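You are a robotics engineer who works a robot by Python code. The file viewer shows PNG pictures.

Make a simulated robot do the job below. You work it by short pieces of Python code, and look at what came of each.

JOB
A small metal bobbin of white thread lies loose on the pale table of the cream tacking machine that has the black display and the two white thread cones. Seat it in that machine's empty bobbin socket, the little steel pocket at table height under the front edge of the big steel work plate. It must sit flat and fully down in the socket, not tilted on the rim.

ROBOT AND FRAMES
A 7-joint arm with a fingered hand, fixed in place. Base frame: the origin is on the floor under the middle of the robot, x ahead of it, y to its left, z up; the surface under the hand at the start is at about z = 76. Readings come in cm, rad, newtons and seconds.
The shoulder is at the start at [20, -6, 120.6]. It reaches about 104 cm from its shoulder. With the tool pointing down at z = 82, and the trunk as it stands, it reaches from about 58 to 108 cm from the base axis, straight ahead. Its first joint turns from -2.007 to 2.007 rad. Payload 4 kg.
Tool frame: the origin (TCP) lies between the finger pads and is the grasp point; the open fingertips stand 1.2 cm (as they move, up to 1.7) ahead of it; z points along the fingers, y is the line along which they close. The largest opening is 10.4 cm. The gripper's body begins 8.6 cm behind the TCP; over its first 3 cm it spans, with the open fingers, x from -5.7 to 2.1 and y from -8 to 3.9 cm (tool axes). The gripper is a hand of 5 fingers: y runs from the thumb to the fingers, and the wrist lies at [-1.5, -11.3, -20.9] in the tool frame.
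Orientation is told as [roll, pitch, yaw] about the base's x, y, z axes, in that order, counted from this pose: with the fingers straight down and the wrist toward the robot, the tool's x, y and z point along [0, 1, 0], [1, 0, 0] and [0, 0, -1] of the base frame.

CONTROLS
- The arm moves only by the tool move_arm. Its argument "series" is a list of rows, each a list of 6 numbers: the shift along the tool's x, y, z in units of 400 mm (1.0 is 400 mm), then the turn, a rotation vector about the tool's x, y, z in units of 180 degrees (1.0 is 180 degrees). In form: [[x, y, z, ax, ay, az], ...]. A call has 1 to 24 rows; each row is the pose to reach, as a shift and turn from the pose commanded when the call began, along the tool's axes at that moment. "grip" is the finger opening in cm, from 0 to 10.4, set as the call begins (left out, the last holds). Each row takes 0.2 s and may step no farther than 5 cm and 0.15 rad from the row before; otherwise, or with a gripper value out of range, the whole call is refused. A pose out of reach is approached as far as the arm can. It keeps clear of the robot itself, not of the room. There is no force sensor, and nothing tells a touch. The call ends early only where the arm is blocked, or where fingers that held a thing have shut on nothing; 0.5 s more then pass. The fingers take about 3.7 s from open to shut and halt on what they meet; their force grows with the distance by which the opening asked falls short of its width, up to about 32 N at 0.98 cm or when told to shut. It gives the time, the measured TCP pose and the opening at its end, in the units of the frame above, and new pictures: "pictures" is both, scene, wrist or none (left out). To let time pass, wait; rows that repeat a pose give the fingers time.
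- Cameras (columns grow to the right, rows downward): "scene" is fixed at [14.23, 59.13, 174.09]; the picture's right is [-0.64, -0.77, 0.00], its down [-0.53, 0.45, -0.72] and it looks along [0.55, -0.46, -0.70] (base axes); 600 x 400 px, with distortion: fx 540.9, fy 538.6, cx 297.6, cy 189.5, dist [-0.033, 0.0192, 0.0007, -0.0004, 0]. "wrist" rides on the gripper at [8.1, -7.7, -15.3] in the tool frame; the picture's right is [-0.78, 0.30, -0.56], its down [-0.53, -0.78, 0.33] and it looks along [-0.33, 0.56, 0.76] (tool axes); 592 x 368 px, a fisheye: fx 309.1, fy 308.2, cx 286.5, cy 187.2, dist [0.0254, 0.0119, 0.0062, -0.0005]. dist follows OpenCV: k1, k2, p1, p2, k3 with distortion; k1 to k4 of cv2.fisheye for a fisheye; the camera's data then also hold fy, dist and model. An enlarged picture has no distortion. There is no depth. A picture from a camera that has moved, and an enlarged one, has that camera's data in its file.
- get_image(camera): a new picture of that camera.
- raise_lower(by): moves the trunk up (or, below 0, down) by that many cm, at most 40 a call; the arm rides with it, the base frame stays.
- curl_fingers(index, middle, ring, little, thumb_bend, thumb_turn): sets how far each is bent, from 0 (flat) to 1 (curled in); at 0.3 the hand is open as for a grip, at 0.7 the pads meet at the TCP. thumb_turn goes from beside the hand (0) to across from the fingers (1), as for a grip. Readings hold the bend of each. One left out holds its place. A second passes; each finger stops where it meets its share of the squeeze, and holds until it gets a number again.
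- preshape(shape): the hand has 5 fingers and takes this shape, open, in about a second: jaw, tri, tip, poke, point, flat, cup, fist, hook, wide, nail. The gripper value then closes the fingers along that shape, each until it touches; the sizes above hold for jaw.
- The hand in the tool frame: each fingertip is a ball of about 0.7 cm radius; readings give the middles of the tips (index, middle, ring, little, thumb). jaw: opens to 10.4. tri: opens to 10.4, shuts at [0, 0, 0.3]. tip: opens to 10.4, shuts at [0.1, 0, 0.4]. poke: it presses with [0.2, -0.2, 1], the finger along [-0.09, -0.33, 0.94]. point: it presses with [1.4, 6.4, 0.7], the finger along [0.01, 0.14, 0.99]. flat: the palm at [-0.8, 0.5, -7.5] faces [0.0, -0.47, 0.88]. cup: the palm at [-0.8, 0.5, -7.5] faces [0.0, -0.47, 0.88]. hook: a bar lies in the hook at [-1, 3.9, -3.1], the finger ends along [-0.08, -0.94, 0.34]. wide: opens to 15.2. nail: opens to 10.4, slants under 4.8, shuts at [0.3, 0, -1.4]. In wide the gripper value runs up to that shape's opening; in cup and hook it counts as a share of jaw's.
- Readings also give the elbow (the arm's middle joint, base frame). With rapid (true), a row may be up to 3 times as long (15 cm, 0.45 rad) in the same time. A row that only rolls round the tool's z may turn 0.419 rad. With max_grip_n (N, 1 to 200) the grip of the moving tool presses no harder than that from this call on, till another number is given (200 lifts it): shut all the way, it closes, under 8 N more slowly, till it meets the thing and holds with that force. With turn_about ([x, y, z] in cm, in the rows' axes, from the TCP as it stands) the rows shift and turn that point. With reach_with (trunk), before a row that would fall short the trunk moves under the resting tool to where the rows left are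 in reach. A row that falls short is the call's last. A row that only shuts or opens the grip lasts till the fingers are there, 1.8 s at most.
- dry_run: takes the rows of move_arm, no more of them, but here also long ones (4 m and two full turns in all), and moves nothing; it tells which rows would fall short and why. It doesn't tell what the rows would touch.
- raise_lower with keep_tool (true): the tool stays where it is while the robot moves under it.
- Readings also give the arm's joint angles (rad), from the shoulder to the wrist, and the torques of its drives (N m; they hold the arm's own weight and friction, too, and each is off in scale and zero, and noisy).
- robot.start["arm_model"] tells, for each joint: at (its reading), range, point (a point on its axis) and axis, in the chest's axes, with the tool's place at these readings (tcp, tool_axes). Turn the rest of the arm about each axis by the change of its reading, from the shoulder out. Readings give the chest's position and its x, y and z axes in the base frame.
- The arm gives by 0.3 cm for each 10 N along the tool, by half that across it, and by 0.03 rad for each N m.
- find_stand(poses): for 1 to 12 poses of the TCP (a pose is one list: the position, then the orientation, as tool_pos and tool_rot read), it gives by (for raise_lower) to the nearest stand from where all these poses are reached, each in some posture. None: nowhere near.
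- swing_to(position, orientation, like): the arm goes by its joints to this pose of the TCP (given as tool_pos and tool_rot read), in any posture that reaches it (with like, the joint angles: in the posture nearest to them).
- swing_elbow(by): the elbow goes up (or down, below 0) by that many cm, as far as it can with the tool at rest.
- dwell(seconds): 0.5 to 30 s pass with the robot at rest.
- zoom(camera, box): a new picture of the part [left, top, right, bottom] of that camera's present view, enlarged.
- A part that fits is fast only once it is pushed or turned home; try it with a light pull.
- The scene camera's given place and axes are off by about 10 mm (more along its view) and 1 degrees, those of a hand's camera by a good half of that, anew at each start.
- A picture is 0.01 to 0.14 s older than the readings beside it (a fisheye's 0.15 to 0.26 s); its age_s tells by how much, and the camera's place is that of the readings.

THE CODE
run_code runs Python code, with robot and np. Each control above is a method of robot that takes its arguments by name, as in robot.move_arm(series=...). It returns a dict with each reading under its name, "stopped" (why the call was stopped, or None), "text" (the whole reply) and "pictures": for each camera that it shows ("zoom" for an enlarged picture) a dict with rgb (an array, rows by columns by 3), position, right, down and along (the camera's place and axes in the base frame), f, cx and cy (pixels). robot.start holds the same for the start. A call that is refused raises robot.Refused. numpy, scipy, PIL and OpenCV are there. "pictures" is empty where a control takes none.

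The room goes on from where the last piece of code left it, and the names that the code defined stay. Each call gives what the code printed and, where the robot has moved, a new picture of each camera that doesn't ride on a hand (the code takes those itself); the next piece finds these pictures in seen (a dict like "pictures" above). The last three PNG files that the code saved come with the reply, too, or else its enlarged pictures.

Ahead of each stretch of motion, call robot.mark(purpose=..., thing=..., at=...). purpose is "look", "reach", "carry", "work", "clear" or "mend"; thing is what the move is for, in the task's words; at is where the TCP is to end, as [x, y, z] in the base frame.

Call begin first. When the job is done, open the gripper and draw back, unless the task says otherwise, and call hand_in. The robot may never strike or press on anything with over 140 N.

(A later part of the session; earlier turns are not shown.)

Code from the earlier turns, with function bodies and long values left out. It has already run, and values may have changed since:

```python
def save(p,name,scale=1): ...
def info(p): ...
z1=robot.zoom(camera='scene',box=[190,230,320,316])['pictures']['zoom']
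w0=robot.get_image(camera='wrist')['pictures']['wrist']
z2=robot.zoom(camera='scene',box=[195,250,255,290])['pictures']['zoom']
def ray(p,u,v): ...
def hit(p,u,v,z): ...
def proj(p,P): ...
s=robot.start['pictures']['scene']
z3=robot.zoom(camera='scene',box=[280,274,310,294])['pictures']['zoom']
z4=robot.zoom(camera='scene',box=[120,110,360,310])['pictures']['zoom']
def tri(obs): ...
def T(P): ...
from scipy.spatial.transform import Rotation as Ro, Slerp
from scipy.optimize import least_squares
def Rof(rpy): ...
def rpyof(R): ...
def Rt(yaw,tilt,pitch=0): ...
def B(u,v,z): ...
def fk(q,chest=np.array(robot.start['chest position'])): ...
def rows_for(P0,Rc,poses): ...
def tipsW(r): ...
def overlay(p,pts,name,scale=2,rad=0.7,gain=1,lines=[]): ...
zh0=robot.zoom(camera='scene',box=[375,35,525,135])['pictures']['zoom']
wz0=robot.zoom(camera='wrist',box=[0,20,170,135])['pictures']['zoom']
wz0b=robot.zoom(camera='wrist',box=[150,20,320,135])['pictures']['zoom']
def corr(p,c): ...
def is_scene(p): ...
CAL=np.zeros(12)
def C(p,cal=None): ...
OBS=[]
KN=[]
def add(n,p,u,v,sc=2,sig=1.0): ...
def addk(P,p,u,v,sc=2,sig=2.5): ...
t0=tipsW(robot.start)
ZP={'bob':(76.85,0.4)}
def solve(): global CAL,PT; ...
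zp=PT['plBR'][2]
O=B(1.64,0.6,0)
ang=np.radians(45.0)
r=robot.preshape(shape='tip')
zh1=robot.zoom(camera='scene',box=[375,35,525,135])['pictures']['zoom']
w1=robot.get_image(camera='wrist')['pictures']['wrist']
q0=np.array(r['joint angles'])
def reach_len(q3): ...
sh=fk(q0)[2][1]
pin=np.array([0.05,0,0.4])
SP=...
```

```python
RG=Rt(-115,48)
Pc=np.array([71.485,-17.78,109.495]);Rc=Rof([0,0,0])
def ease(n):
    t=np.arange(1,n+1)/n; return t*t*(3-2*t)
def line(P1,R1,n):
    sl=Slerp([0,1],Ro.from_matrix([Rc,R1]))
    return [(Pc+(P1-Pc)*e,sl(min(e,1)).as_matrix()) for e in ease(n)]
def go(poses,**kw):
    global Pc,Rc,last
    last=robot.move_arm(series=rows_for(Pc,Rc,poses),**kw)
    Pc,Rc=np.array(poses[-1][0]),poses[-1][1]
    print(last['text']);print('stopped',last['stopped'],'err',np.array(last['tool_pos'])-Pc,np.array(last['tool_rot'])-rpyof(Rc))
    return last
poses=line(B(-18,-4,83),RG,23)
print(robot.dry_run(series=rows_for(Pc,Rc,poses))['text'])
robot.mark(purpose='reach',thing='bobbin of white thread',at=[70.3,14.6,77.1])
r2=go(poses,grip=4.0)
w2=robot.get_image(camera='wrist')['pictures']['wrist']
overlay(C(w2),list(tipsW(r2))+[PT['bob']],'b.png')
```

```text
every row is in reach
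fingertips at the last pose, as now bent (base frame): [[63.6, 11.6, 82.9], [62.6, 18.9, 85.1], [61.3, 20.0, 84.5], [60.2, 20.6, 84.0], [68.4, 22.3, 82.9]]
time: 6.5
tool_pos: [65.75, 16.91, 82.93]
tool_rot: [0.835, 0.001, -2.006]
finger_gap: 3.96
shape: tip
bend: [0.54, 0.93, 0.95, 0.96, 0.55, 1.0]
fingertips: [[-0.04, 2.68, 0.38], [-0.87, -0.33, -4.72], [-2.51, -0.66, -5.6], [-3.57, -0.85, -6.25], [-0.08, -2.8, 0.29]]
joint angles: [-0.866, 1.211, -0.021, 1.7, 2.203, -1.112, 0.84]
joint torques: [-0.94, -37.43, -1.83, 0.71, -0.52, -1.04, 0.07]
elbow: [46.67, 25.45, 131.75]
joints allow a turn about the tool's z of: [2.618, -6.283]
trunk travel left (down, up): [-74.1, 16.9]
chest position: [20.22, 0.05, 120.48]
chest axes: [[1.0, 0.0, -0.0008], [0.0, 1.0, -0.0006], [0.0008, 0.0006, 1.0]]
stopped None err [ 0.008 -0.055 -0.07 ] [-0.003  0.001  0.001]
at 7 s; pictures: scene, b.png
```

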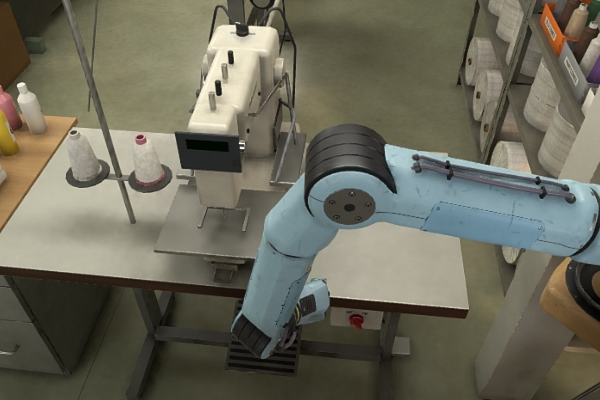

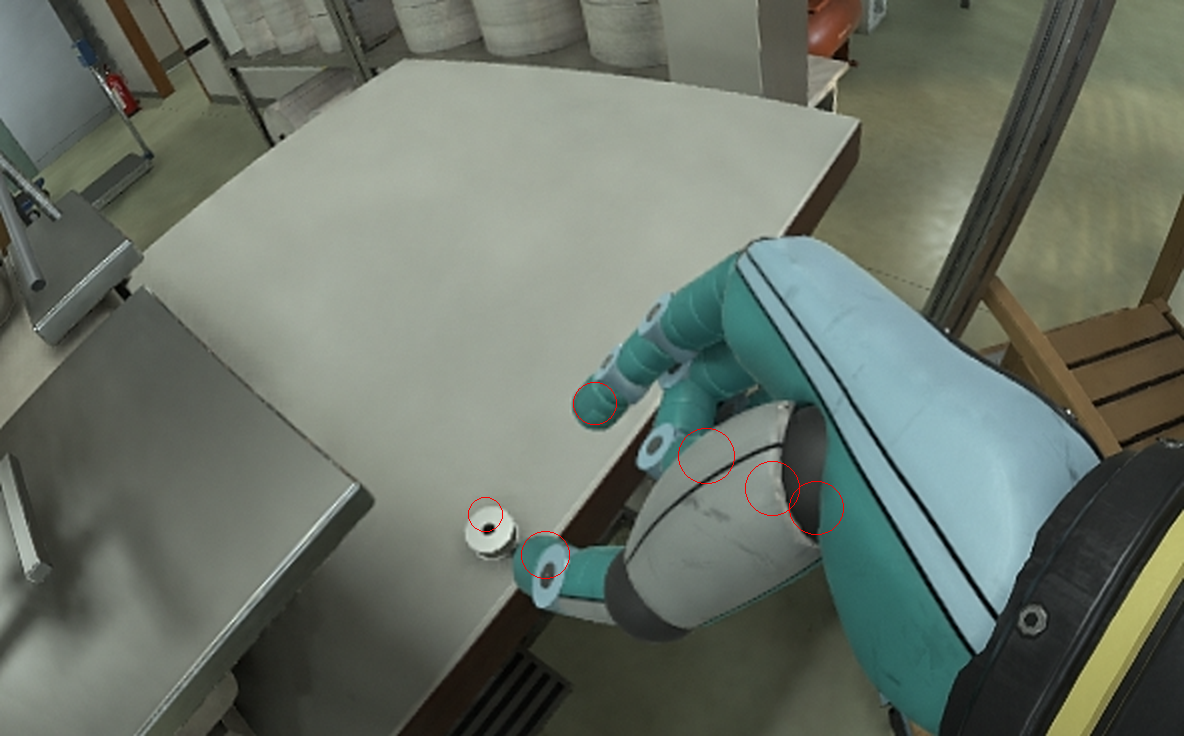

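```python
wa=robot.zoom(camera='wrist',box=[215,175,345,305])['pictures']['zoom'];overlay(C(wa),tipsW(r2)[[0,4]],'a.png')
wb=robot.zoom(camera='wrist',box=[0,110,200,310])['pictures']['zoom'];save(wb,'b.png',2)
wc=robot.zoom(camera='wrist',box=[0,330,230,368])['pictures']['zoom'];overlay(wc,[],'c.png',gain=1.5)
print(info(wa),info(wb),info(wc))
```

```text
{'position': [63.72, 26.48, 99.3], 'right': [-0.9716, 0.1235, -0.2019], 'down': [0.2242, 0.7534, -0.6182], 'along': [0.0759, -0.6459, -0.7597], 'f': 1323.7, 'cx': 326.3, 'cy': 53.0, 'age_s': 0.242} {'position': [63.72, 26.48, 99.3], 'right': [-0.9716, 0.1235, -0.2019], 'down': [0.2242, 0.7534, -0.6182], 'along': [0.0759, -0.6459, -0.7597], 'f': 561.0, 'cx': 752.9, 'cy': 231.7, 'age_s': 0.242} {'position': [63.72, 26.48, 99.3], 'right': [-0.9716, 0.1235, -0.2019], 'down': [0.2242, 0.7534, -0.6182], 'along': [0.0759, -0.6459, -0.7597], 'f': 470.2, 'cx': 684.9, 'cy': -39.0, 'age_s': 0.242}
at 7 s; pictures: a.png, b.png, c.png
```

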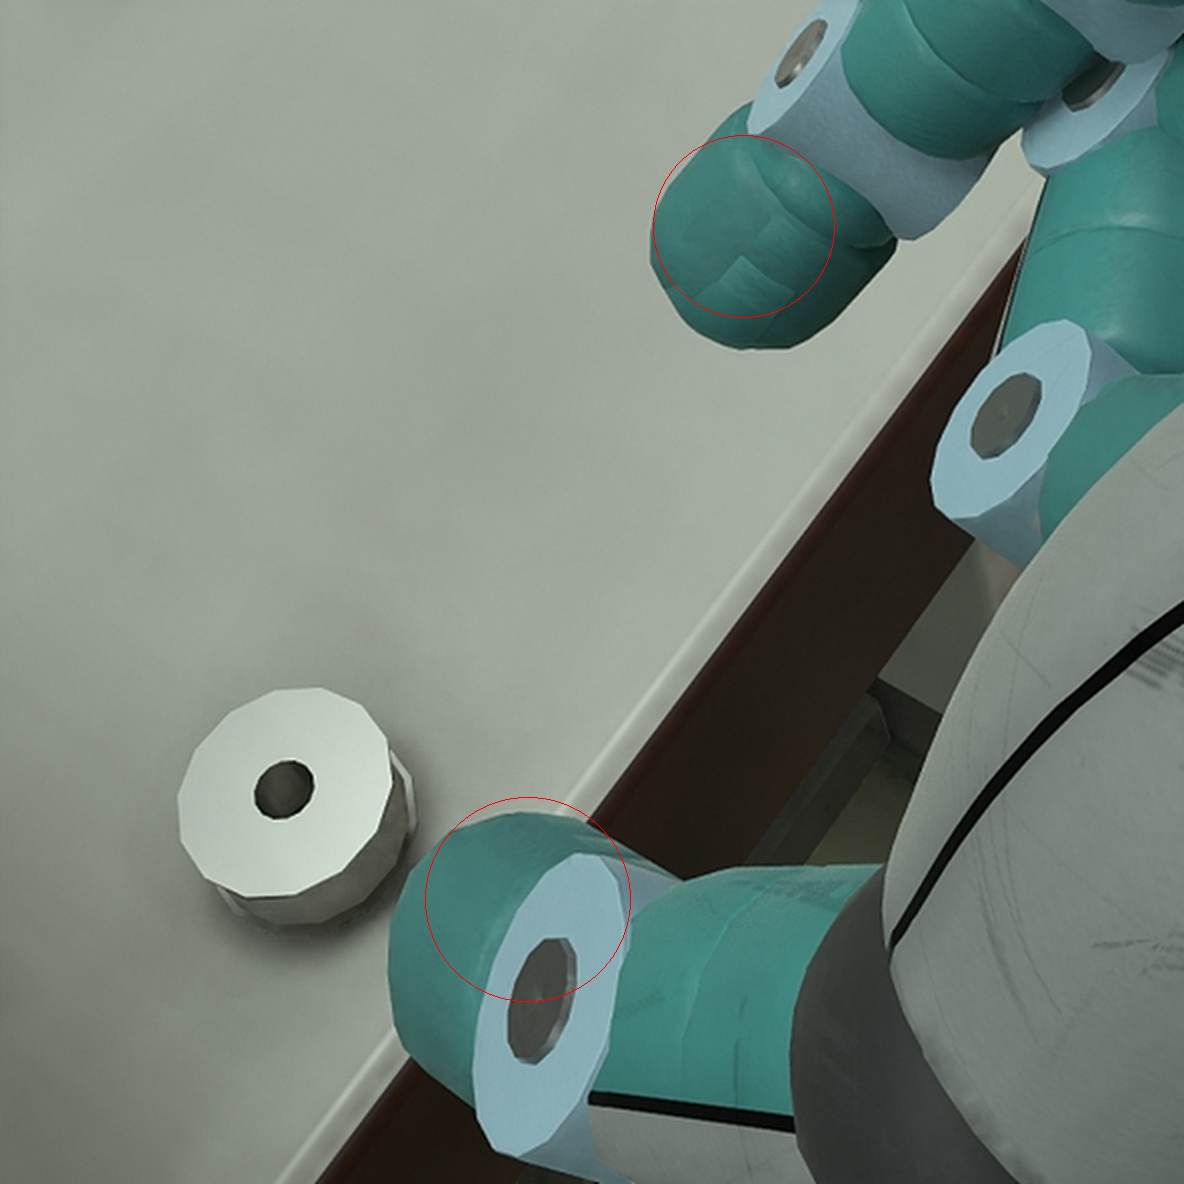

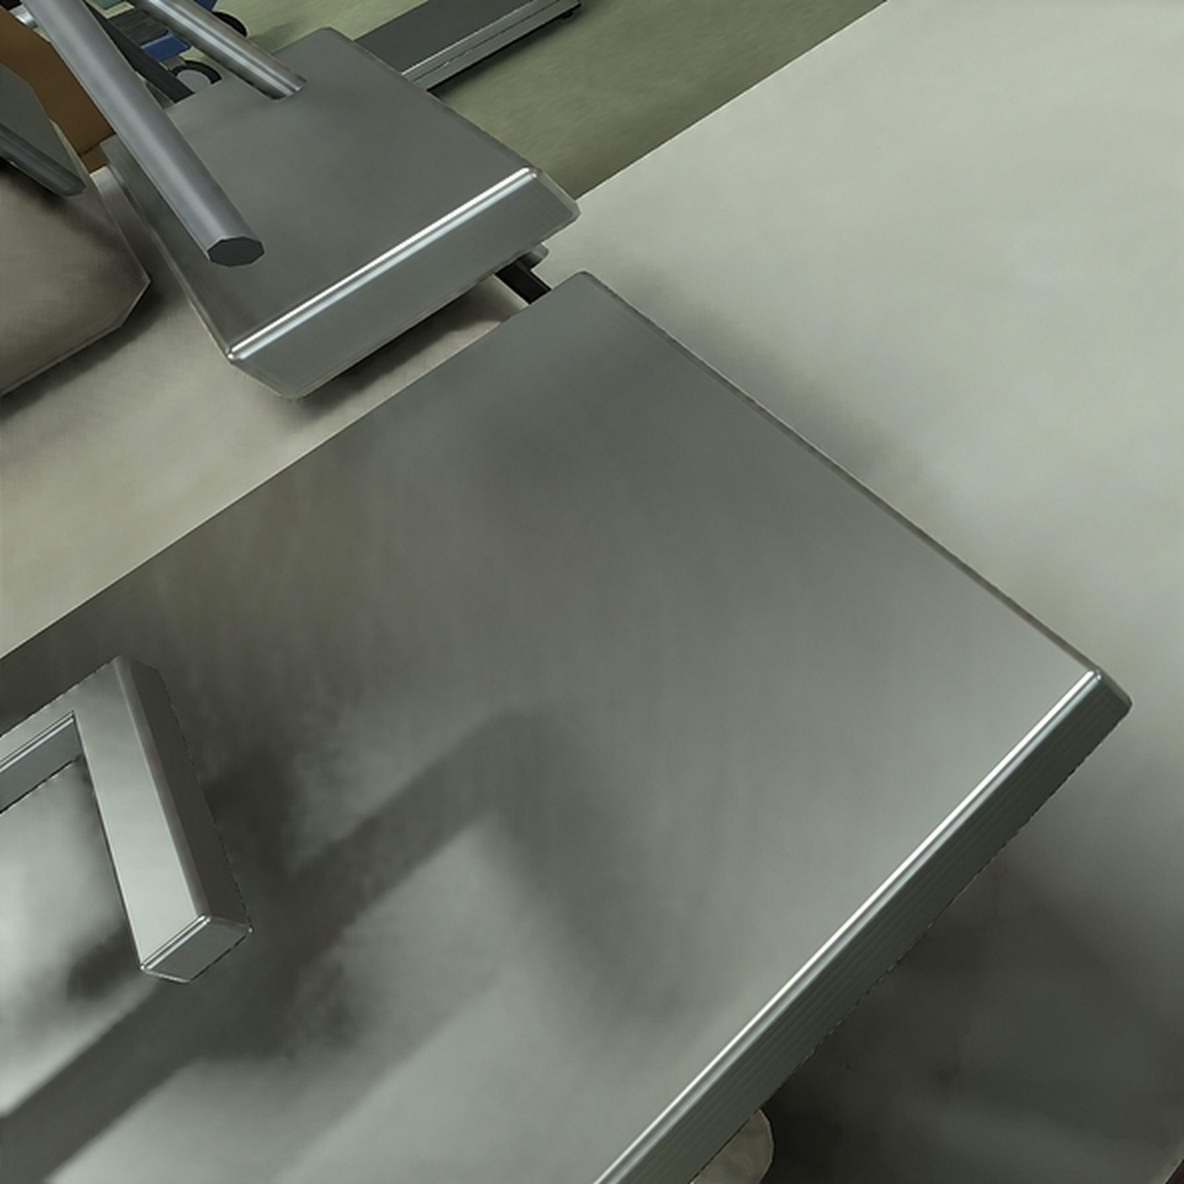

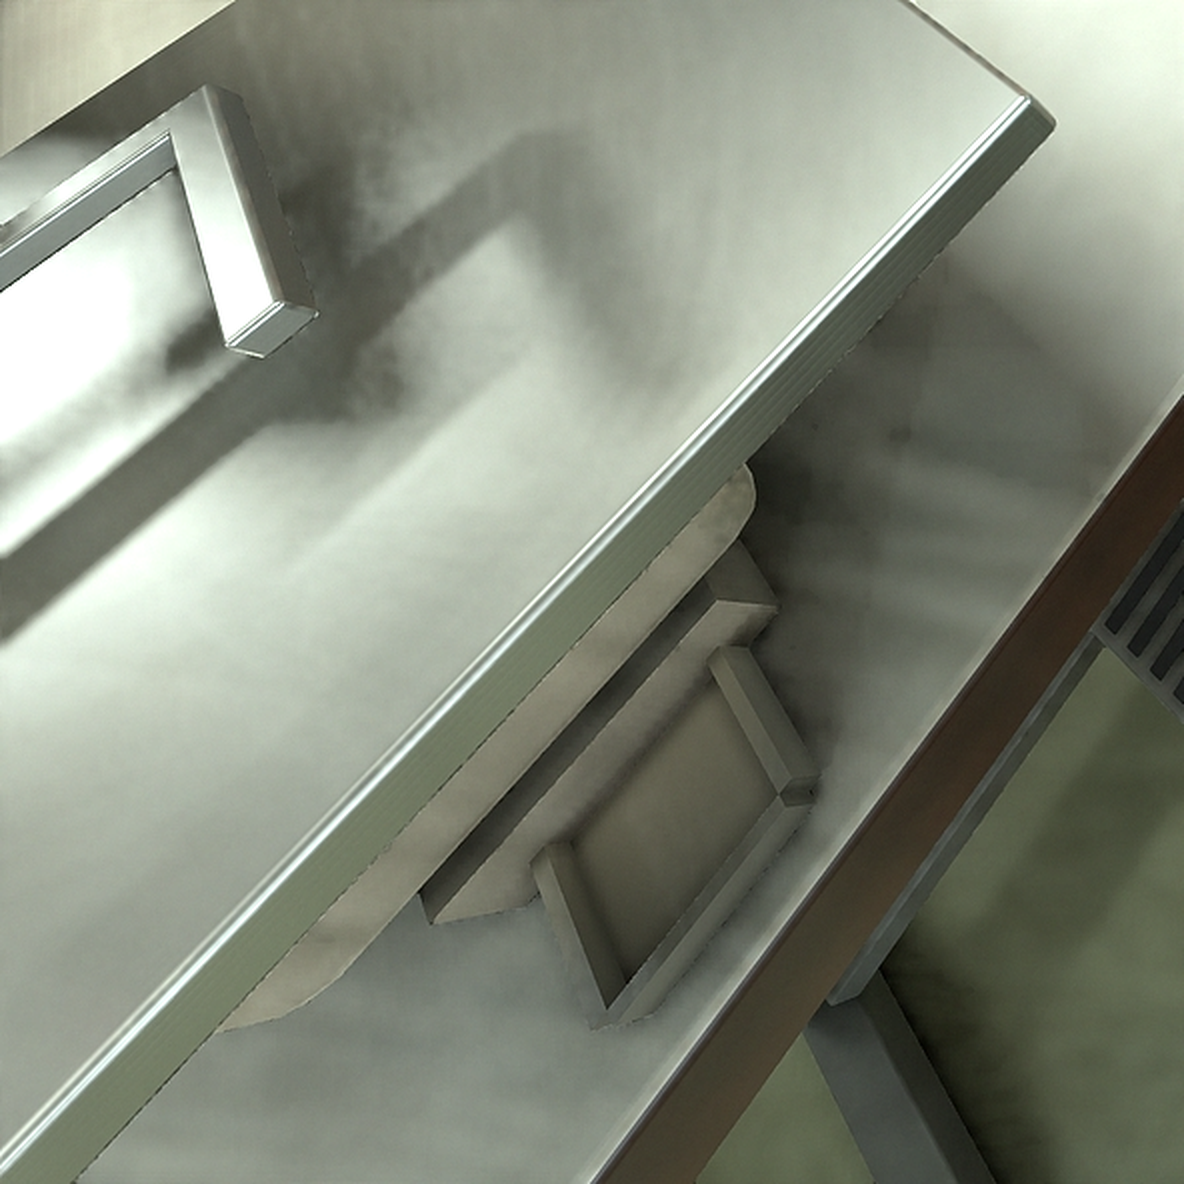

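```python
add('bob',wa,284.5,789.5,sig=2)
for n,a in [('plBR',(583,271)),('clFR',(207,917)),('clBR',(120,657)),('spFR',(536,169)),('spFL',(230,354)),('spBR',(328,27)),('plFR',(1097,671))]: add(n,wb,*a)
add('plFR',z1,423.5,139.5,1,1.5)
add('plFRb',z1,422,154,1,1.5);add('plFRb',wb,1131,705)
for n,a,b in [('blkTR',(838,311),(716,601)),('blkTL',(332,267),(432,924)),('blkBR',(850,416),(778,608)),('skFR',(688,597),(780,794)),('skFL',(377,569),(609,1009)),('skBR',(742,364),(708,659)),('skBL',(442,335),(550,843)),('fwBR',(688,665),(815,800)),('flBL',(447,367),(572,846))]:
    add(n,z2,*a,sig=3);add(n,wc,*b)
add('tabFR',s,468,309,1,1);add('tabFR',w2,859,119);add('tabBR',s,448,153,1,1);add('tabBR',w2,404,58)
KN[:]=[(P,p,u,v,(3 if is_scene(p) else 4)) for P,p,u,v,sg in KN]
ZP={'blkBR':(76,0.5)}
solve()
zb=PT['bob'][2]
vs=np.array([hit(C(wa),u/2-.25,v/2-.25,zb) for u,v in [(322,688),(366,708),(390,743),(392,788),(378,831),(345,870),(298,894),(250,897),(208,880),(183,845),(177,800),(194,753),(228,715),(275,690)]])
print(np.linalg.norm(vs-vs.mean(0),axis=1),vs.mean(0))
for h in (0.7,0.8,0.9,1.0): print(h,(proj(C(wa),vs[[2,3,4,5,6,7]]-[0,0,h])*2+.5).round().tolist())
```

```text
cal [ 0.102  0.297 -2.298  0.011 -0.019 -0.015 -0.086  0.719  0.101  0.01
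  0.001  0.011] 
sd [0.595 0.511 0.317 0.004 0.005 0.004 0.116 0.143 0.248 0.003 0.002 0.004] cost 23.875353975574253
blkBR [82.013 22.87  76.044] [-2.318  3.33  76.044] [0.287 0.121 0.373] [[-0.1, -0.5], [0.3, 0.1]]
blkTL [86.246 27.092 77.917] [ 3.66   3.338 77.917] [0.238 0.108 0.36 ] [[-0.0, 0.2], [-0.1, -0.1]]
blkTR [81.954 22.877 78.03 ] [-2.355  3.283 78.03 ] [0.324 0.137 0.456] [[0.0, -0.1], [0.1, 0.0]]
bob [70.628 15.091 76.887] [-15.87    0.781  76.887] [0.081 0.149 0.298] [[-0.3, -0.5], [-0.3, 1.3], [-0.4, 0.3]]
clBR [86.56  15.088 88.394] [-4.606 12.047 88.394] [0.093 0.12  0.274] [[0.0, -0.9], [-0.3, 0.8], [-0.2, 0.2]]
clFR [81.597 20.037 88.35 ] [-4.616  5.04  88.35 ] [0.094 0.125 0.274] [[-0.3, 0.3], [0.2, -0.8], [0.3, -0.1]]
flBL [85.312 26.302 76.292] [ 2.441  3.236 76.292] [0.257 0.11  0.386] [[0.0, 0.7], [-0.3, -0.2]]
fwBR [80.343 26.27  75.825] [-1.095 -0.255 75.825] [0.24  0.118 0.41 ] [[-0.2, -0.4], [0.2, 0.1]]
lpFL [107.641  22.461  87.394] [15.513 21.741 87.394] [0.205 0.16  0.341] [[0.9, 2.3], [1.0, -1.1]]
needle [87.762 21.261 88.076] [ 0.609  8.533 88.076] [0.129 0.141 0.308] [[-0.0, -0.0], [-0.0, 0.0]]
plBL [106.063  22.743  86.132] [14.597 20.425 86.132] [0.198 0.158 0.342] [[-0.6, -1.5], [-0.6, 0.7]]
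plBR [86.275  3.035 86.046] [-13.331  20.37   86.046] [0.093 0.13  0.272] [[-0.7, -0.3], [-0.3, 1.3], [-0.6, -0.0]]
plFR [71.798 17.548 85.589] [-13.305  -0.13   85.589] [0.262 0.3   0.48 ] [[-0.0, -0.0], [0.0, 0.1]]
plFRb [71.56  17.833 84.935] [-13.272  -0.5    84.935] [0.269 0.307 0.516] [[0.1, 0.5], [-0.2, -0.1]]
skBL [85.503 26.208 76.647] [ 2.509  3.438 76.647] [0.256 0.11  0.382] [[0.0, 0.6], [-0.3, -0.2]]
skBR [83.023 23.648 76.589] [-1.054  3.494 76.589] [0.308 0.126 0.443] [[-0.0, -0.0], [0.0, 0.0]]
skFL [83.029 28.646 76.771] [ 2.484 -0.036 76.771] [0.218 0.112 0.367] [[0.0, 0.1], [-0.1, -0.0]]
skFR [80.378 26.115 76.892] [-1.181 -0.121 76.892] [0.241 0.117 0.403] [[0.0, 0.1], [-0.0, -0.0]]
spBR [100.174 -12.295  88.205] [-14.342  41.037  88.205] [0.202 0.204 0.288] [[0.1, 0.2], [0.1, -0.2], [0.0, -0.0]]
spFL [91.233  6.171 87.98 ] [-7.607 21.658 87.98 ] [0.105 0.121 0.274] [[0.2, -1.1], [0.3, -2.4], [1.2, 0.1]]
spFR [86.407  1.488 87.98 ] [-14.331  21.557  87.98 ] [0.094 0.131 0.266] [[0.0, 0.6], [0.0, 0.3], [-0.3, -0.1]]
tabBR [ 79.475 -47.962  76.554] [-54.199  51.621  76.554] [0.381 0.901 0.562] [[-0.4, -0.6], [0.6, 0.2]]
tabFR [ 42.107 -10.387  76.024] [-54.053  -1.372  76.024] [0.184 0.397 0.364] [[0.1, -0.7], [0.3, 0.3]]
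known [ 1.4  0.6  0.3 -0.1  0.3 -0.6  0.6 -0.2  0.4  0.4  0.3  0.1 -0.  -0.
  0.7 -0.4]
[1.068 1.061 1.06  1.036 1.043 1.044 1.036 1.033 1.048 1.054 1.074 1.076
 1.075 1.084] [70.602 15.106 76.887]
0.7 [[410.0, 775.0], [413.0, 820.0], [399.0, 862.0], [367.0, 901.0], [321.0, 924.0], [274.0, 927.0]]
0.8 [[413.0, 780.0], [416.0, 824.0], [402.0, 867.0], [370.0, 905.0], [324.0, 928.0], [277.0, 931.0]]
0.9 [[416.0, 784.0], [418.0, 829.0], [405.0, 871.0], [373.0, 909.0], [328.0, 933.0], [281.0, 935.0]]
1.0 [[419.0, 789.0], [421.0, 833.0], [408.0, 875.0], [376.0, 913.0], [331.0, 937.0], [284.0, 939.0]]
at 7 s; pictures: none, as the robot has not moved
```

```python
pin=np.array([-0.06,-0.06,0.35])
bob=np.array([70.62,15.10,76.85])
P1=np.array([bob[0],bob[1],77.6])-RG@pin
robot.mark(purpose='reach',thing='bobbin of white thread',at=[float(P1[0]),float(P1[1]),77.1])
r3=go(line(P1,RG,8),grip=3.3)
wd=robot.zoom(camera='wrist',box=[225,180,345,300])['pictures']['zoom']
def circ(c,r,n=40): a=np.linspace(0,2*np.pi,n); return np.array(c)+r*np.c_[np.cos(a),np.sin(a),0*a]
t=tipsW(r3)[[0,4]];tl=t.copy();tl[:,2]=76.85
overlay(C(wd),t,'a.png',lines=[circ(PT['bob'],1.05),tl]);print(t)
```

```text
time: 8.6
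tool_pos: [70.41, 15.2, 77.88]
tool_rot: [0.835, 0.001, -2.006]
finger_gap: 3.16
shape: tip
bend: [0.57, 0.93, 0.95, 0.96, 0.58, 1.0]
fingertips: [[0.01, 2.33, 0.33], [-0.87, -0.33, -4.72], [-2.47, -0.73, -5.45], [-3.78, -0.76, -6.25], [0.01, -2.45, 0.34]]
joint angles: [-0.808, 1.34, -0.063, 1.548, 2.176, -1.08, 0.785]
joint torques: [-0.25, -37.65, -2.22, 0.27, -0.63, -1.04, 0.09]
elbow: [49.25, 24.15, 125.82]
joints allow a turn about the tool's z of: [2.443, -6.283]
trunk travel left (down, up): [-74.1, 16.9]
chest position: [20.08, -0.02, 120.34]
chest axes: [[1.0, 0.0, -0.0009], [0.0, 1.0, -0.0006], [0.0009, 0.0006, 1.0]]
stopped None err [0.015 0.061 0.001] [-0.003  0.001  0.001]
[[69.656 12.981 77.664]
 [71.678 17.313 77.662]]
at 9 s; pictures: scene, a.png
```

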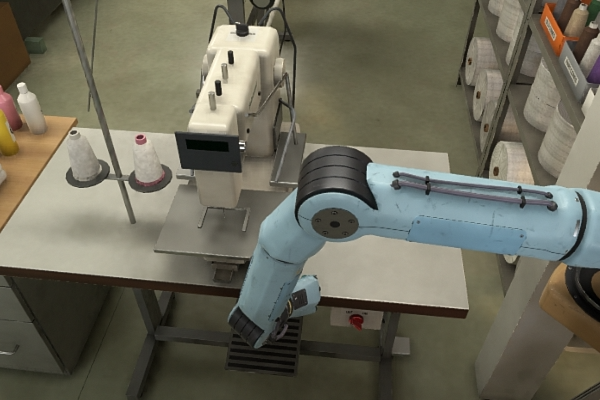

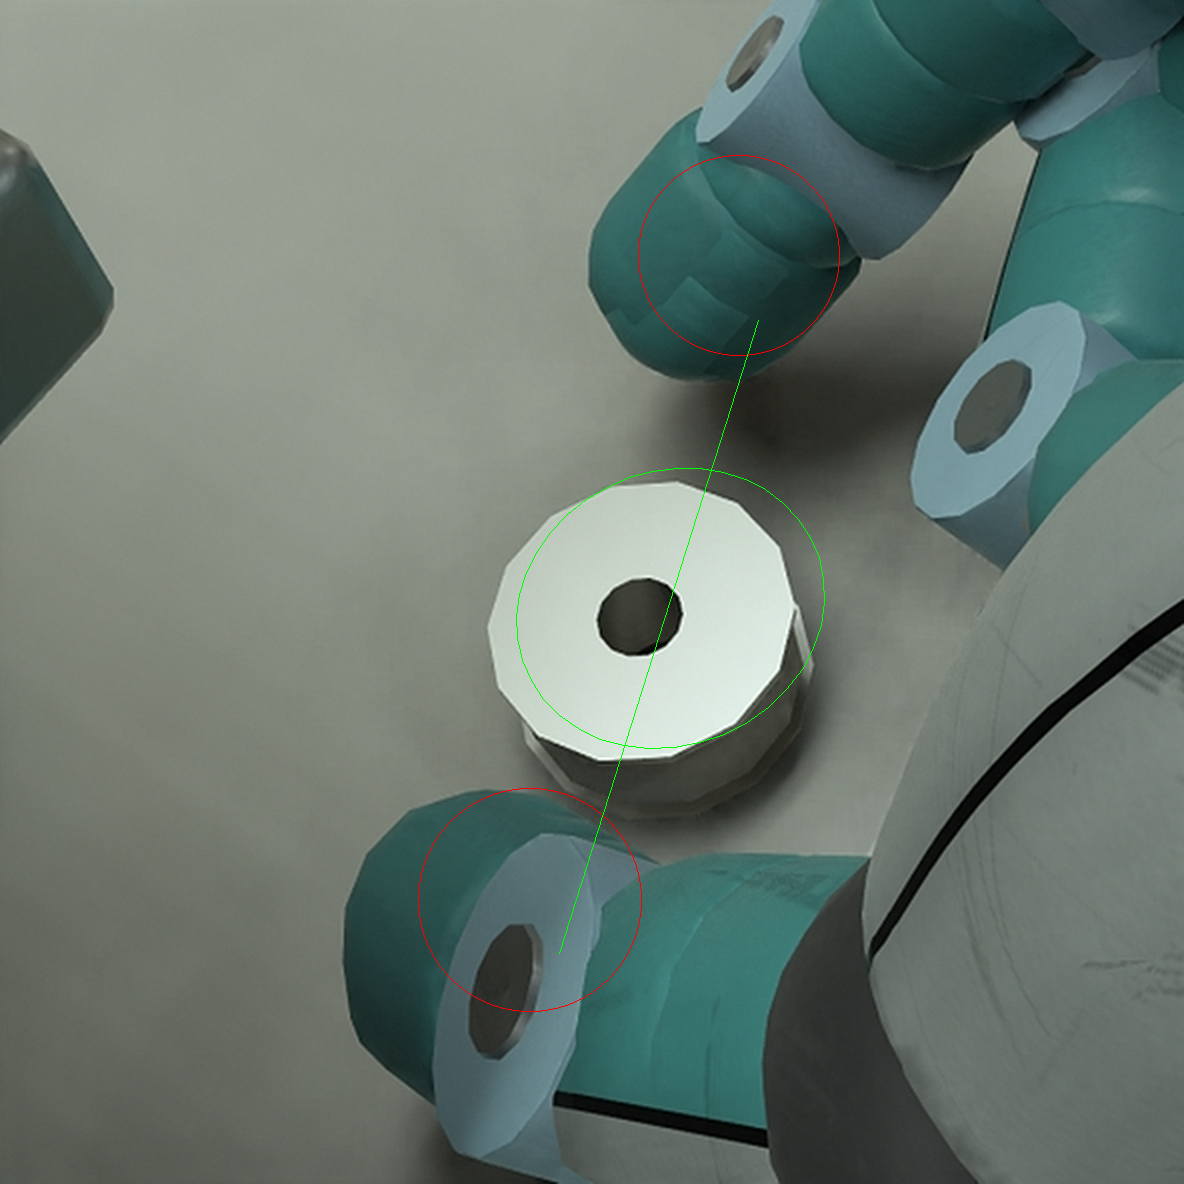

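```python
def intool(p,r):
    R=Rof(r['tool_rot']);return R.T@(np.array(p['position'])-r['tool_pos']),R.T@np.array(p['along']),R.T@np.array(p['right'])
np.set_printoptions(precision=4)
for p,rr in [(w0,robot.start),(w1,r),(wa,r2),(wd,r3)]: print(intool(p,rr))
def nrm(p,u,v): return np.array([(u/2-.25-p['cx'])/p['f'],(v/2-.25-p['cy'])/p['f']])
print(nrm(wa,1006,416),nrm(wd,992,406),info(wd))
w3=robot.get_image(camera='wrist')['pictures']['wrist']
overlay(C(w3),list(tipsW(r3)[[0,4]]),'b.png',lines=[circ(PT['bob'],1.05)])
we=robot.zoom(camera='wrist',box=[215,175,345,305])['pictures']['zoom'];overlay(C(we),tipsW(r3)[[0,4]],'a.png',lines=[circ(PT['bob'],1.05)]);print(info(we))
wf=robot.zoom(camera='wrist',box=[0,110,240,350])['pictures']['zoom'];overlay(C(wf),[PT[k] for k in ('plBR','clFR','clBR','spFR','spFL','spBR','plFR','plFRb')],'c.png',rad=0.1)
```

```text
(array([  8.1624,  -7.5218, -15.1082]), array([-0.3346,  0.5553,  0.7614]), array([-0.7771,  0.2945, -0.5562]))
(array([  8.1724,  -7.5118, -15.1182]), array([-0.3346,  0.5548,  0.7618]), array([-0.7774,  0.2944, -0.5559]))
(array([  8.1858,  -7.8385, -15.3374]), array([-0.3338,  0.5545,  0.7624]), array([-0.7757,  0.2978, -0.5564]))
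(array([  8.3603,  -7.7064, -15.1746]), array([-0.3337,  0.5555,  0.7616]), array([-0.7761,  0.2968, -0.5564]))
[0.1333 0.1169] [0.1334 0.1169] {'position': [68.54, 24.55, 94.27], 'right': [-0.9714, 0.1246, -0.2022], 'down': [0.2253, 0.7526, -0.6188], 'along': [0.075, -0.6466, -0.7591], 'f': 1443.4, 'cx': 303.2, 'cy': 34.0, 'age_s': 0.235}
{'position': [68.54, 24.55, 94.27], 'right': [-0.9714, 0.1246, -0.2022], 'down': [0.2253, 0.7526, -0.6188], 'along': [0.075, -0.6466, -0.7591], 'f': 1323.7, 'cx': 326.3, 'cy': 53.0, 'age_s': 0.235}
at 9 s; pictures: b.png, a.png, c.png
```

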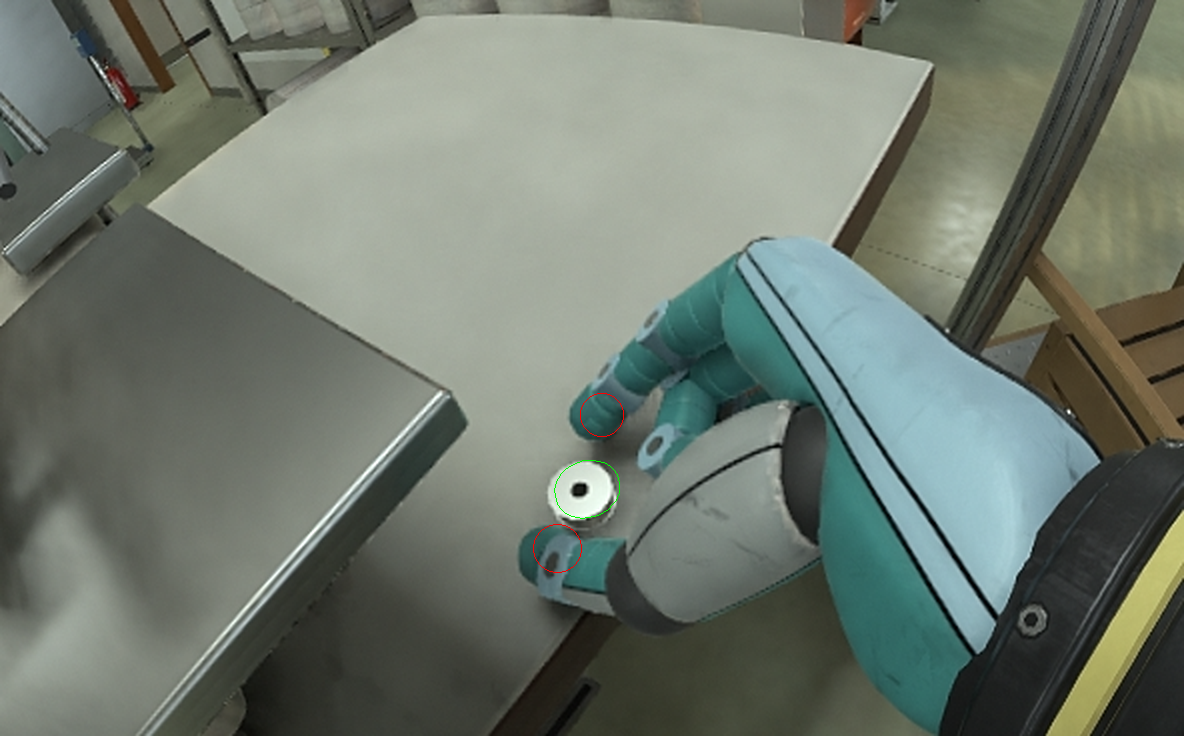

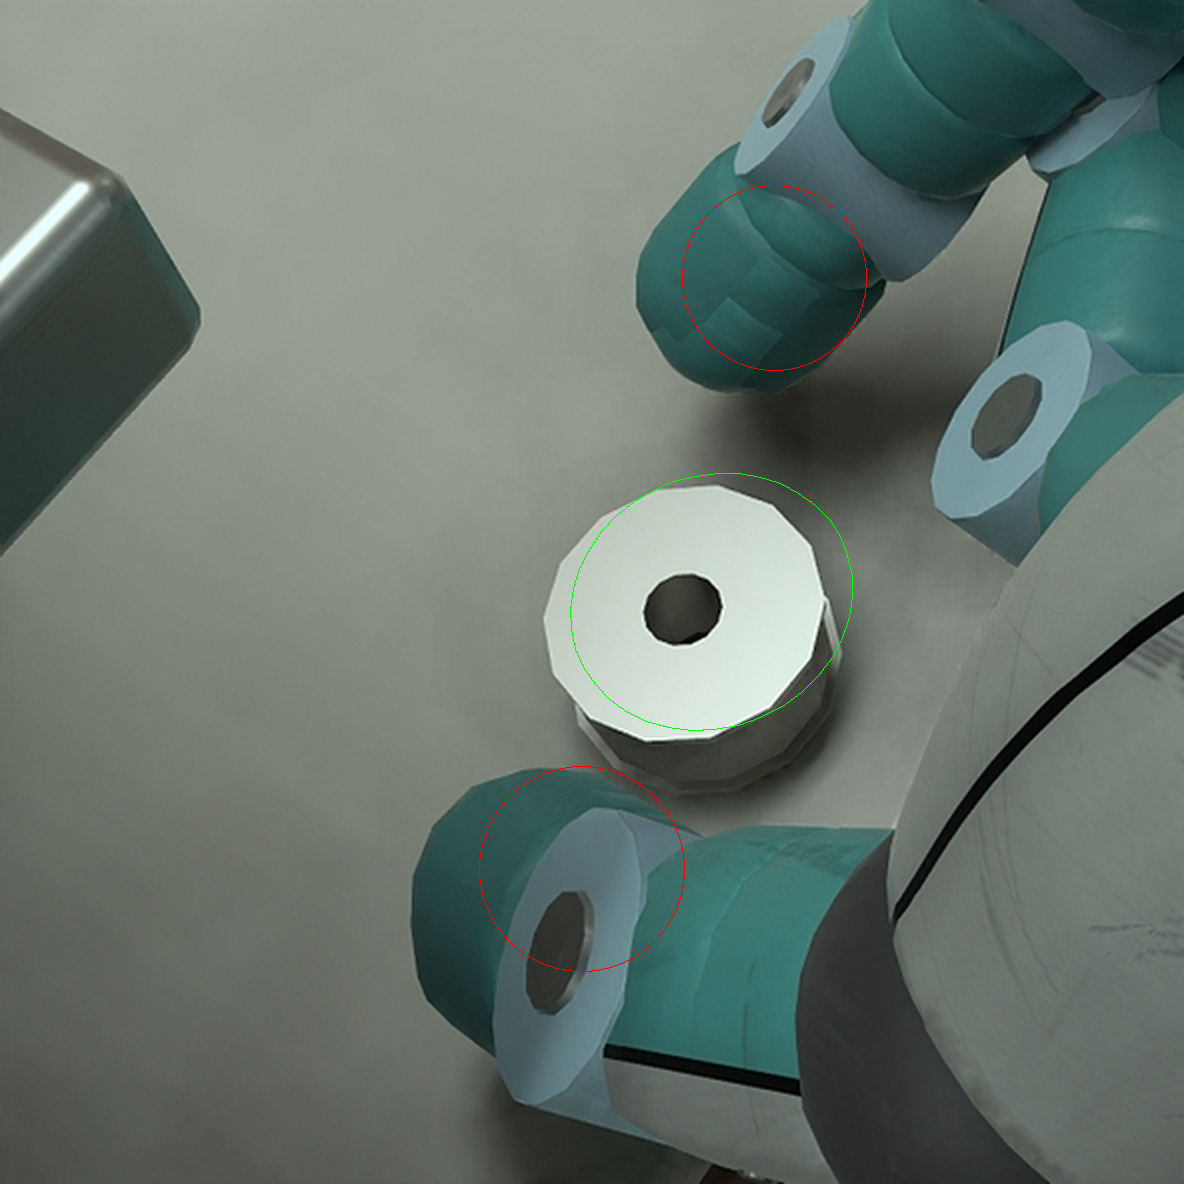

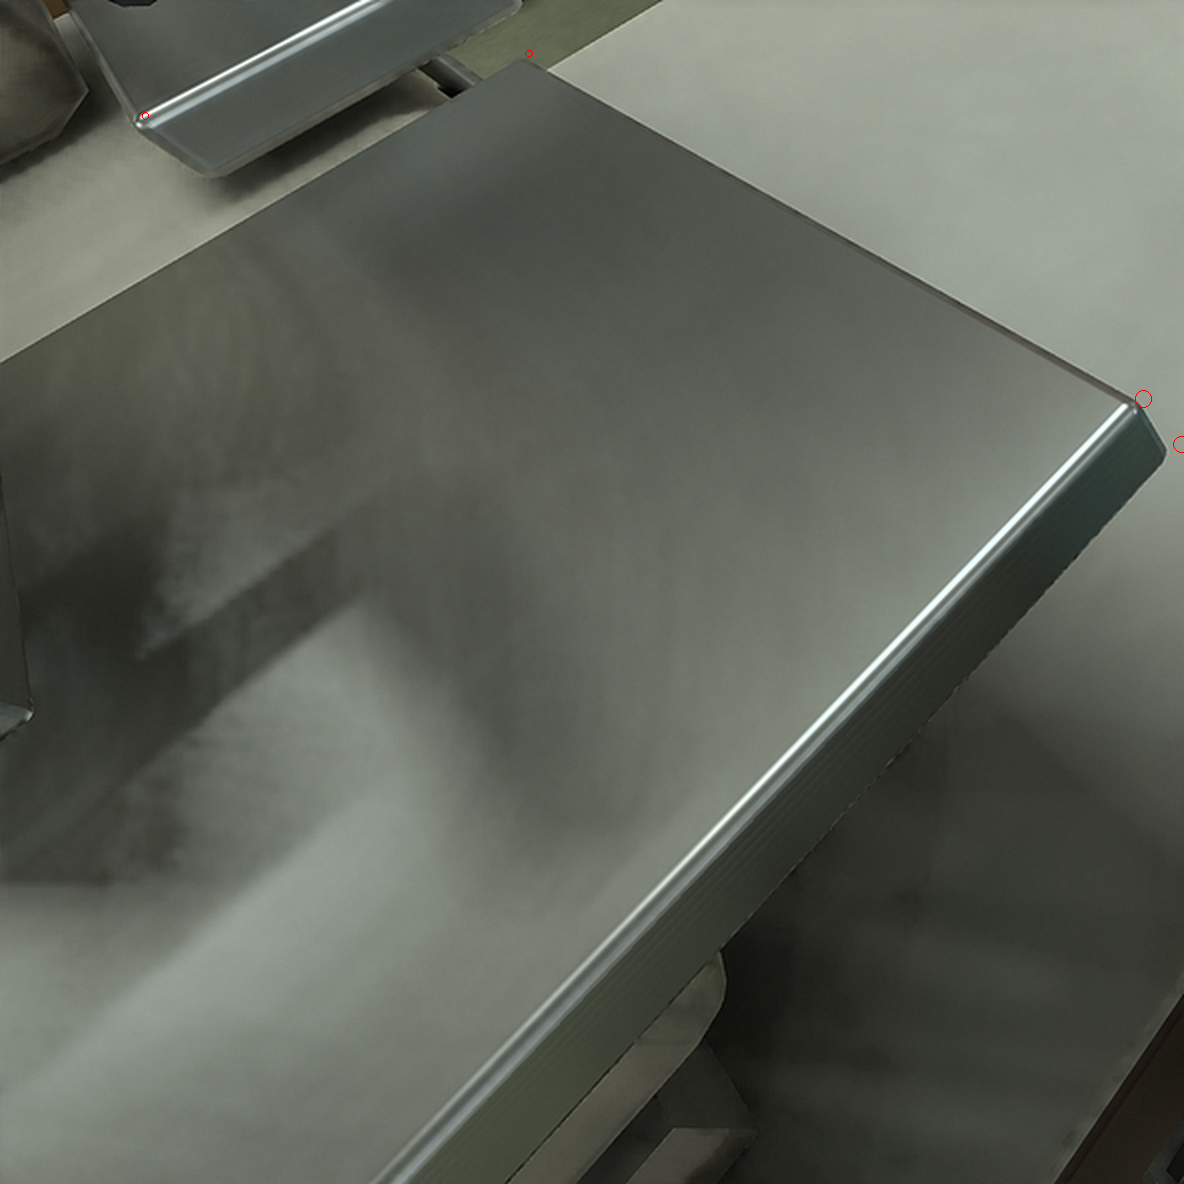

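```python
np.set_printoptions(precision=3)
Am=Ro.from_matrix([Rof(rr['tool_rot']).T@np.array([p['right'],p['down'],p['along']]).T for p,rr in [(w0,robot.start),(wa,r2),(wd,r3)]]).mean().as_matrix()
def fix(p,rr,k):
    R=Rof(rr['tool_rot']);p.setdefault('pos_raw',p['position'])
    p['position']=np.array(rr['tool_pos'])+R@np.array([8.1,-7.7,-15.3]);p['right'],p['down'],p['along']=(R@Am).T;p['stop']=k;return p
for p in (w0,wz0,wz0b): fix(p,robot.start,0)
fix(w1,r,0)
for p in (w2,wa,wb,wc): fix(p,r2,1)
for p in (w3,wd,we,wf): fix(p,r3,2)
NS=8
CAL=np.r_[CAL[:12],np.zeros(6*NS)]
def C(p,cal=None,own=True):
    cal=CAL if cal is None else cal
    if is_scene(p): return corr(p,cal[:6])
    k=p['stop'];return corr(p,cal[6:12]+(cal[12+6*k:18+6*k] if own else 0))
def solve(show=None):
    global CAL,PT
    names=sorted({o[0] for o in OBS});nc=len(CAL)
    X0=[tri([(C(p),u,v) for n,p,u,v,sg in OBS if n==m])[0] for m in names]
    def res(x):
        cal=x[:nc];X=dict(zip(names,x[nc:].reshape(-1,3)));r=[];cache={}
        def cc(p):
            if id(p) not in cache: cache[id(p)]=C(p,cal)
            return cache[id(p)]
        for n,p,u,v,sg in OBS: r+=list((proj(cc(p),X[n])[0]-[u,v])/sg)
        for P,p,u,v,sg in KN: r+=list((proj(C(p,cal,False),P)[0]-[u,v])/sg)
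        r+=list(cal/np.array([1,1,1.5,.015,.015,.015,.5,.5,.6,.009,.009,.009]+[.05,.05,.05,.002,.002,.002]*NS))
        for n,(z,sg) in ZP.items(): r.append((X[n][2]-z)/sg)
        for a,b,dz,sg in EQ: r.append((X[a][2]-X[b][2]-dz)/sg)
        return np.array(r)
    so=least_squares(res,np.r_[CAL,np.ravel(X0)],x_scale='jac',max_nfev=8)
    CAL=so.x[:nc];PT=dict(zip(names,so.x[nc:].reshape(-1,3)))
    sd=np.sqrt(np.diag(np.linalg.inv(so.jac.T@so.jac)))
    print('cal',CAL[:12],'\nsd',sd[:12],'cost',so.cost)
    for i,n in enumerate(names):
        if show is None or n in show: print(n,PT[n],T(PT[n]),sd[nc+3*i:nc+3+3*i],[np.round(so.fun[2*k:2*k+2],1).tolist() for k,o in enumerate(OBS) if o[0]==n])
    print('known',np.round(so.fun[2*len(OBS):2*len(OBS)+2*len(KN)],1))
add('bob',we,682.5,609.5,sig=1.5);add('plFR',wf,1137,404,sig=1.5);add('plFRb',wf,1166,453,sig=1.5);add('plBR',wf,523,58);add('spFL',wf,137,121)
add('tabFR',w3,933,63);add('tabBR',w3,422,15);add('blkTR',wf,673,1128);add('blkBR',wf,754,1131)
EQ=[('plFR','plBR',0,0.05),('plBL','plBR',0,0.05),('tabFR','tabBR',0,0.1),('tabFR','blkBR',0,0.15),('bob','blkBR',0.8,0.05),('fwBR','blkBR',0,0.05),('skFL','skFR',0,0.02),('skBL','skFR',0,0.02),('skBR','skFR',0,0.02),('blkTL','blkTR',0,0.02),('spFR','spBR',0,0.05)]
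addk(tipsW(r2)[0],wa,755,245,sig=12);addk(tipsW(r3)[0],we,740,290,sig=12)
addk(tipsW(r2)[4],wa,520,935,sig=16);addk(tipsW(r3)[4],we,545,895,sig=16)
solve()
t=tipsW(r3)[[0,4]];tl=t.copy();tl[:,2]=PT['bob'][2]
overlay(C(we),t,'a.png',lines=[circ(PT['bob'],1.05),circ(PT['bob']-[0,0,.8],1.05),tl]);print(t,t.mean(0))
```

```text
cal [ 0.131  0.034 -2.094  0.008 -0.018 -0.017 -0.102  0.411  0.133  0.003
  0.003  0.006] 
sd [0.487 0.487 0.291 0.004 0.004 0.003 0.09  0.098 0.229 0.003 0.002 0.003] cost 27.614383998399912
blkBR [81.845 22.794 75.993] [-2.491  3.264 75.993] [0.122 0.125 0.239] [[-0.7, -0.6], [0.0, -0.1], [0.4, 0.1]]
blkTL [85.945 27.03  77.978] [ 3.403  3.169 77.978] [0.201 0.125 0.298] [[0.0, 0.1], [-0.1, -0.0]]
blkTR [81.769 22.789 77.978] [-2.549  3.214 77.978] [0.17  0.128 0.298] [[-0.2, -0.1], [0.3, -0.3], [-0.1, 0.2]]
bob [70.473 14.971 76.798] [-16.064   0.755  76.798] [0.086 0.14  0.238] [[-0.2, 0.1], [0.1, 0.0], [-0.1, 0.4], [0.1, -0.3]]
clBR [86.423 14.969 88.279] [-4.787 12.035 88.279] [0.101 0.116 0.227] [[0.3, -1.0], [-0.3, 1.0], [-0.3, 0.2]]
clFR [81.441 19.892 88.291] [-4.829  5.031 88.291] [0.099 0.119 0.228] [[0.1, 0.1], [0.2, -1.0], [0.3, -0.0]]
flBL [84.993 26.252 76.38 ] [ 2.18   3.046 76.38 ] [0.231 0.128 0.336] [[0.0, 0.7], [-0.3, -0.2]]
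fwBR [80.01  26.209 75.989] [-1.375 -0.448 75.989] [0.131 0.129 0.244] [[0.0, -0.7], [0.3, 0.2]]
lpFL [107.555  22.35   87.091] [15.375 21.758 87.091] [0.209 0.154 0.276] [[1.0, 2.5], [1.0, -1.2]]
needle [87.633 21.15  87.92 ] [ 0.439  8.52  87.92 ] [0.13  0.141 0.255] [[0.0, 0.1], [0.0, -0.0]]
plBL [105.97   22.628  85.834] [14.45  20.441 85.834] [0.175 0.152 0.23 ] [[-0.5, -1.3], [-0.5, 0.6]]
plBR [86.198  2.92  85.835] [-13.466  20.396  85.835] [0.1   0.122 0.222] [[-0.6, -0.0], [-0.3, 1.8], [-0.5, -0.1], [-0.4, 0.2]]
plFR [71.482 17.598 85.829] [-13.493  -0.389  85.829] [0.091 0.138 0.226] [[0.4, 0.4], [-0.3, 0.3], [-0.5, -0.7]]
plFRb [71.446 17.661 84.854] [-13.474  -0.459  84.854] [0.118 0.169 0.271] [[0.6, 0.2], [-0.2, 0.4], [0.0, -0.3]]
skBL [85.115 26.161 76.807] [ 2.202  3.197 76.807] [0.178 0.127 0.292] [[0.4, 0.5], [-0.3, -0.1]]
skBR [82.611 23.626 76.808] [-1.361  3.219 76.808] [0.164 0.131 0.292] [[0.4, -0.1], [-0.1, 0.2]]
skFL [82.775 28.576 76.809] [ 2.254 -0.166 76.809] [0.169 0.128 0.292] [[-0.2, -0.0], [0.1, -0.0]]
skFR [80.225 26.031 76.808] [-1.348 -0.169 76.808] [0.154 0.13  0.292] [[-0.6, 0.1], [0.1, -0.2]]
spBR [100.349 -12.547  87.773] [-14.397  41.339  87.773] [0.186 0.173 0.225] [[-0.0, 0.2], [0.1, 0.4], [-0.1, 0.1]]
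spFL [91.163  6.072 87.782] [-7.727 21.678 87.782] [0.109 0.116 0.224] [[0.2, -1.0], [0.2, -2.0], [0.6, 0.1], [0.4, -0.1]]
spFR [86.345  1.382 87.77 ] [-14.45   21.588  87.77 ] [0.104 0.121 0.22 ] [[-0.0, 0.8], [-0.1, 1.0], [-0.7, -0.1]]
tabBR [ 79.868 -48.61   75.942] [-54.379  52.357  75.942] [0.273 0.571 0.267] [[-0.6, -0.8], [-0.2, -0.1], [0.9, 0.1]]
tabFR [ 42.061 -10.525  75.951] [-54.183  -1.307  75.951] [0.172 0.32  0.252] [[-0.1, -0.4], [0.6, 0.1], [-0.3, -0.1]]
known [ 1.3  0.2 -0.1  0.1  0.1 -0.9  0.1  0.1  0.3  0.1 -0.3  0.4 -0.2 -0.
  0.1 -0.6 -0.4  0.4 -0.3 -0.1  0.3  0.  -0.4 -0.4]
[[69.656 12.981 77.664]
 [71.678 17.313 77.662]] [70.667 15.147 77.663]
at 9 s; pictures: a.png
```

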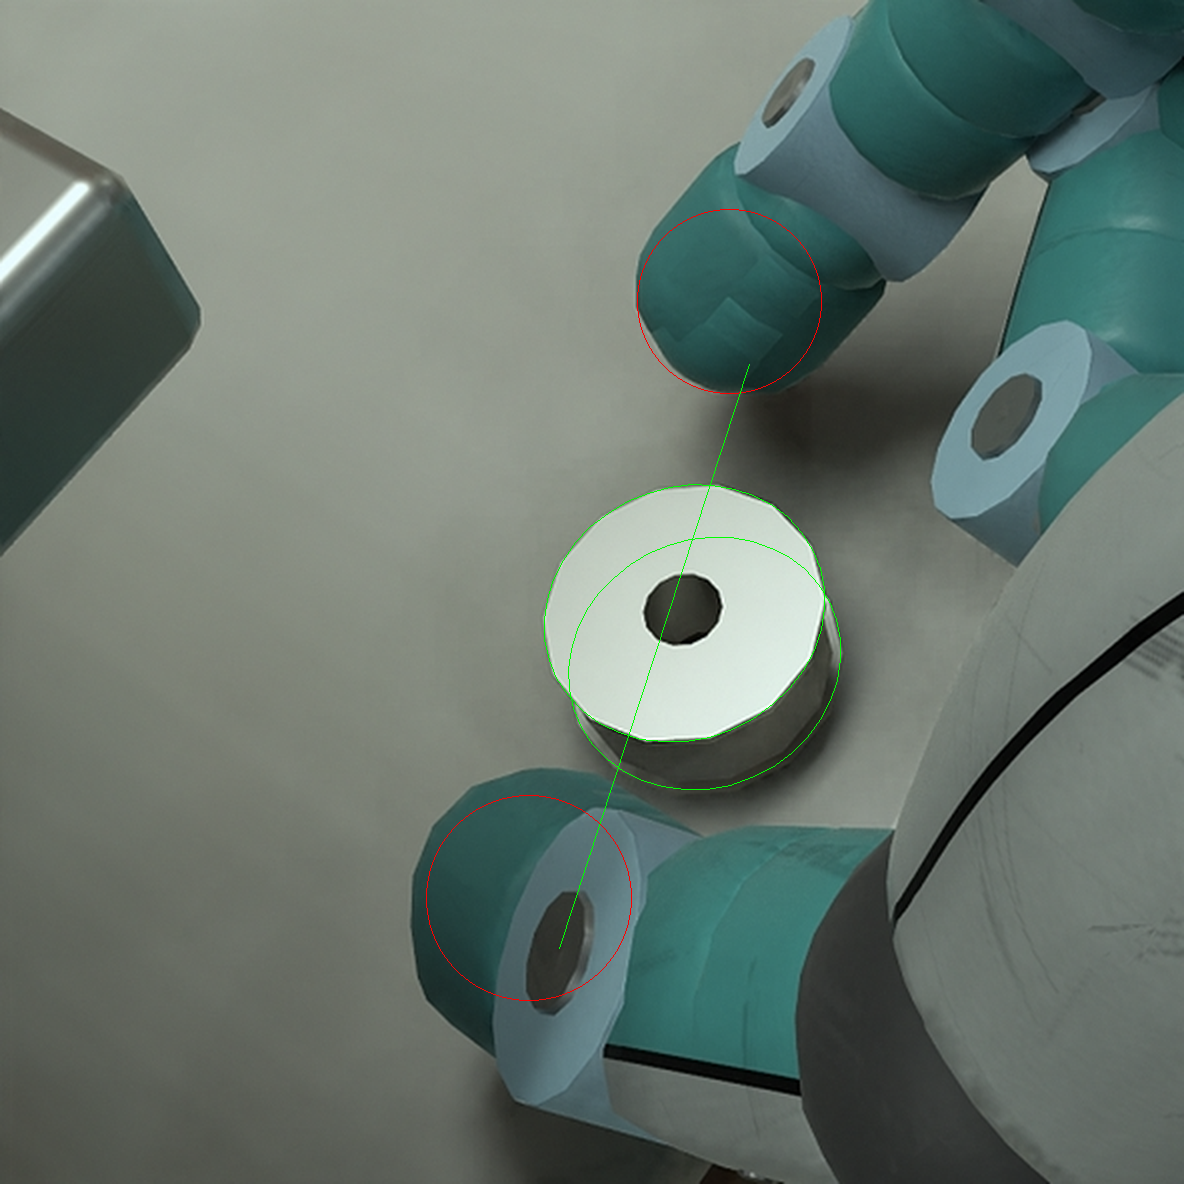

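```python
P1=Pc+np.array([-0.15,-0.15,-0.85])
robot.mark(purpose='reach',thing='bobbin of white thread',at=P1.tolist())
r4=go(line(P1,RG,3))
wg=fix(robot.zoom(camera='wrist',box=[215,175,345,305])['pictures']['zoom'],r4,3)
t=tipsW(r4)[[0,4]];tl=t.copy();tl[:,2]=PT['bob'][2]
overlay(C(wg),t,'a.png',lines=[circ(PT['bob'],1.05),tl]);print(t,t.mean(0))
```

```text
time: 9.5
tool_pos: [70.38, 15.01, 77.18]
tool_rot: [0.835, 0.001, -2.006]
finger_gap: 3.21
shape: tip
bend: [0.57, 0.93, 0.95, 0.96, 0.57, 1.0]
fingertips: [[0.01, 2.33, 0.33], [-0.87, -0.33, -4.72], [-2.47, -0.73, -5.45], [-3.78, -0.76, -6.25], [0.01, -2.45, 0.34]]
joint angles: [-0.81, 1.354, -0.061, 1.543, 2.173, -1.077, 0.794]
joint torques: [-0.46, -36.13, -2.1, 0.15, -0.5, -0.77, 0.06]
elbow: [49.31, 24.22, 125.72]
joints allow a turn about the tool's z of: [2.443, -6.283]
trunk travel left (down, up): [-74.1, 16.9]
chest position: [20.07, -0.02, 120.34]
chest axes: [[1.0, 0.0, -0.0008], [0.0, 1.0, -0.0006], [0.0008, 0.0006, 1.0]]
stopped None err [0.135 0.021 0.151] [-0.003  0.001  0.001]
[[69.626 12.791 76.964]
 [71.648 17.123 76.962]] [70.637 14.957 76.963]
at 10 s; pictures: scene, a.png
```

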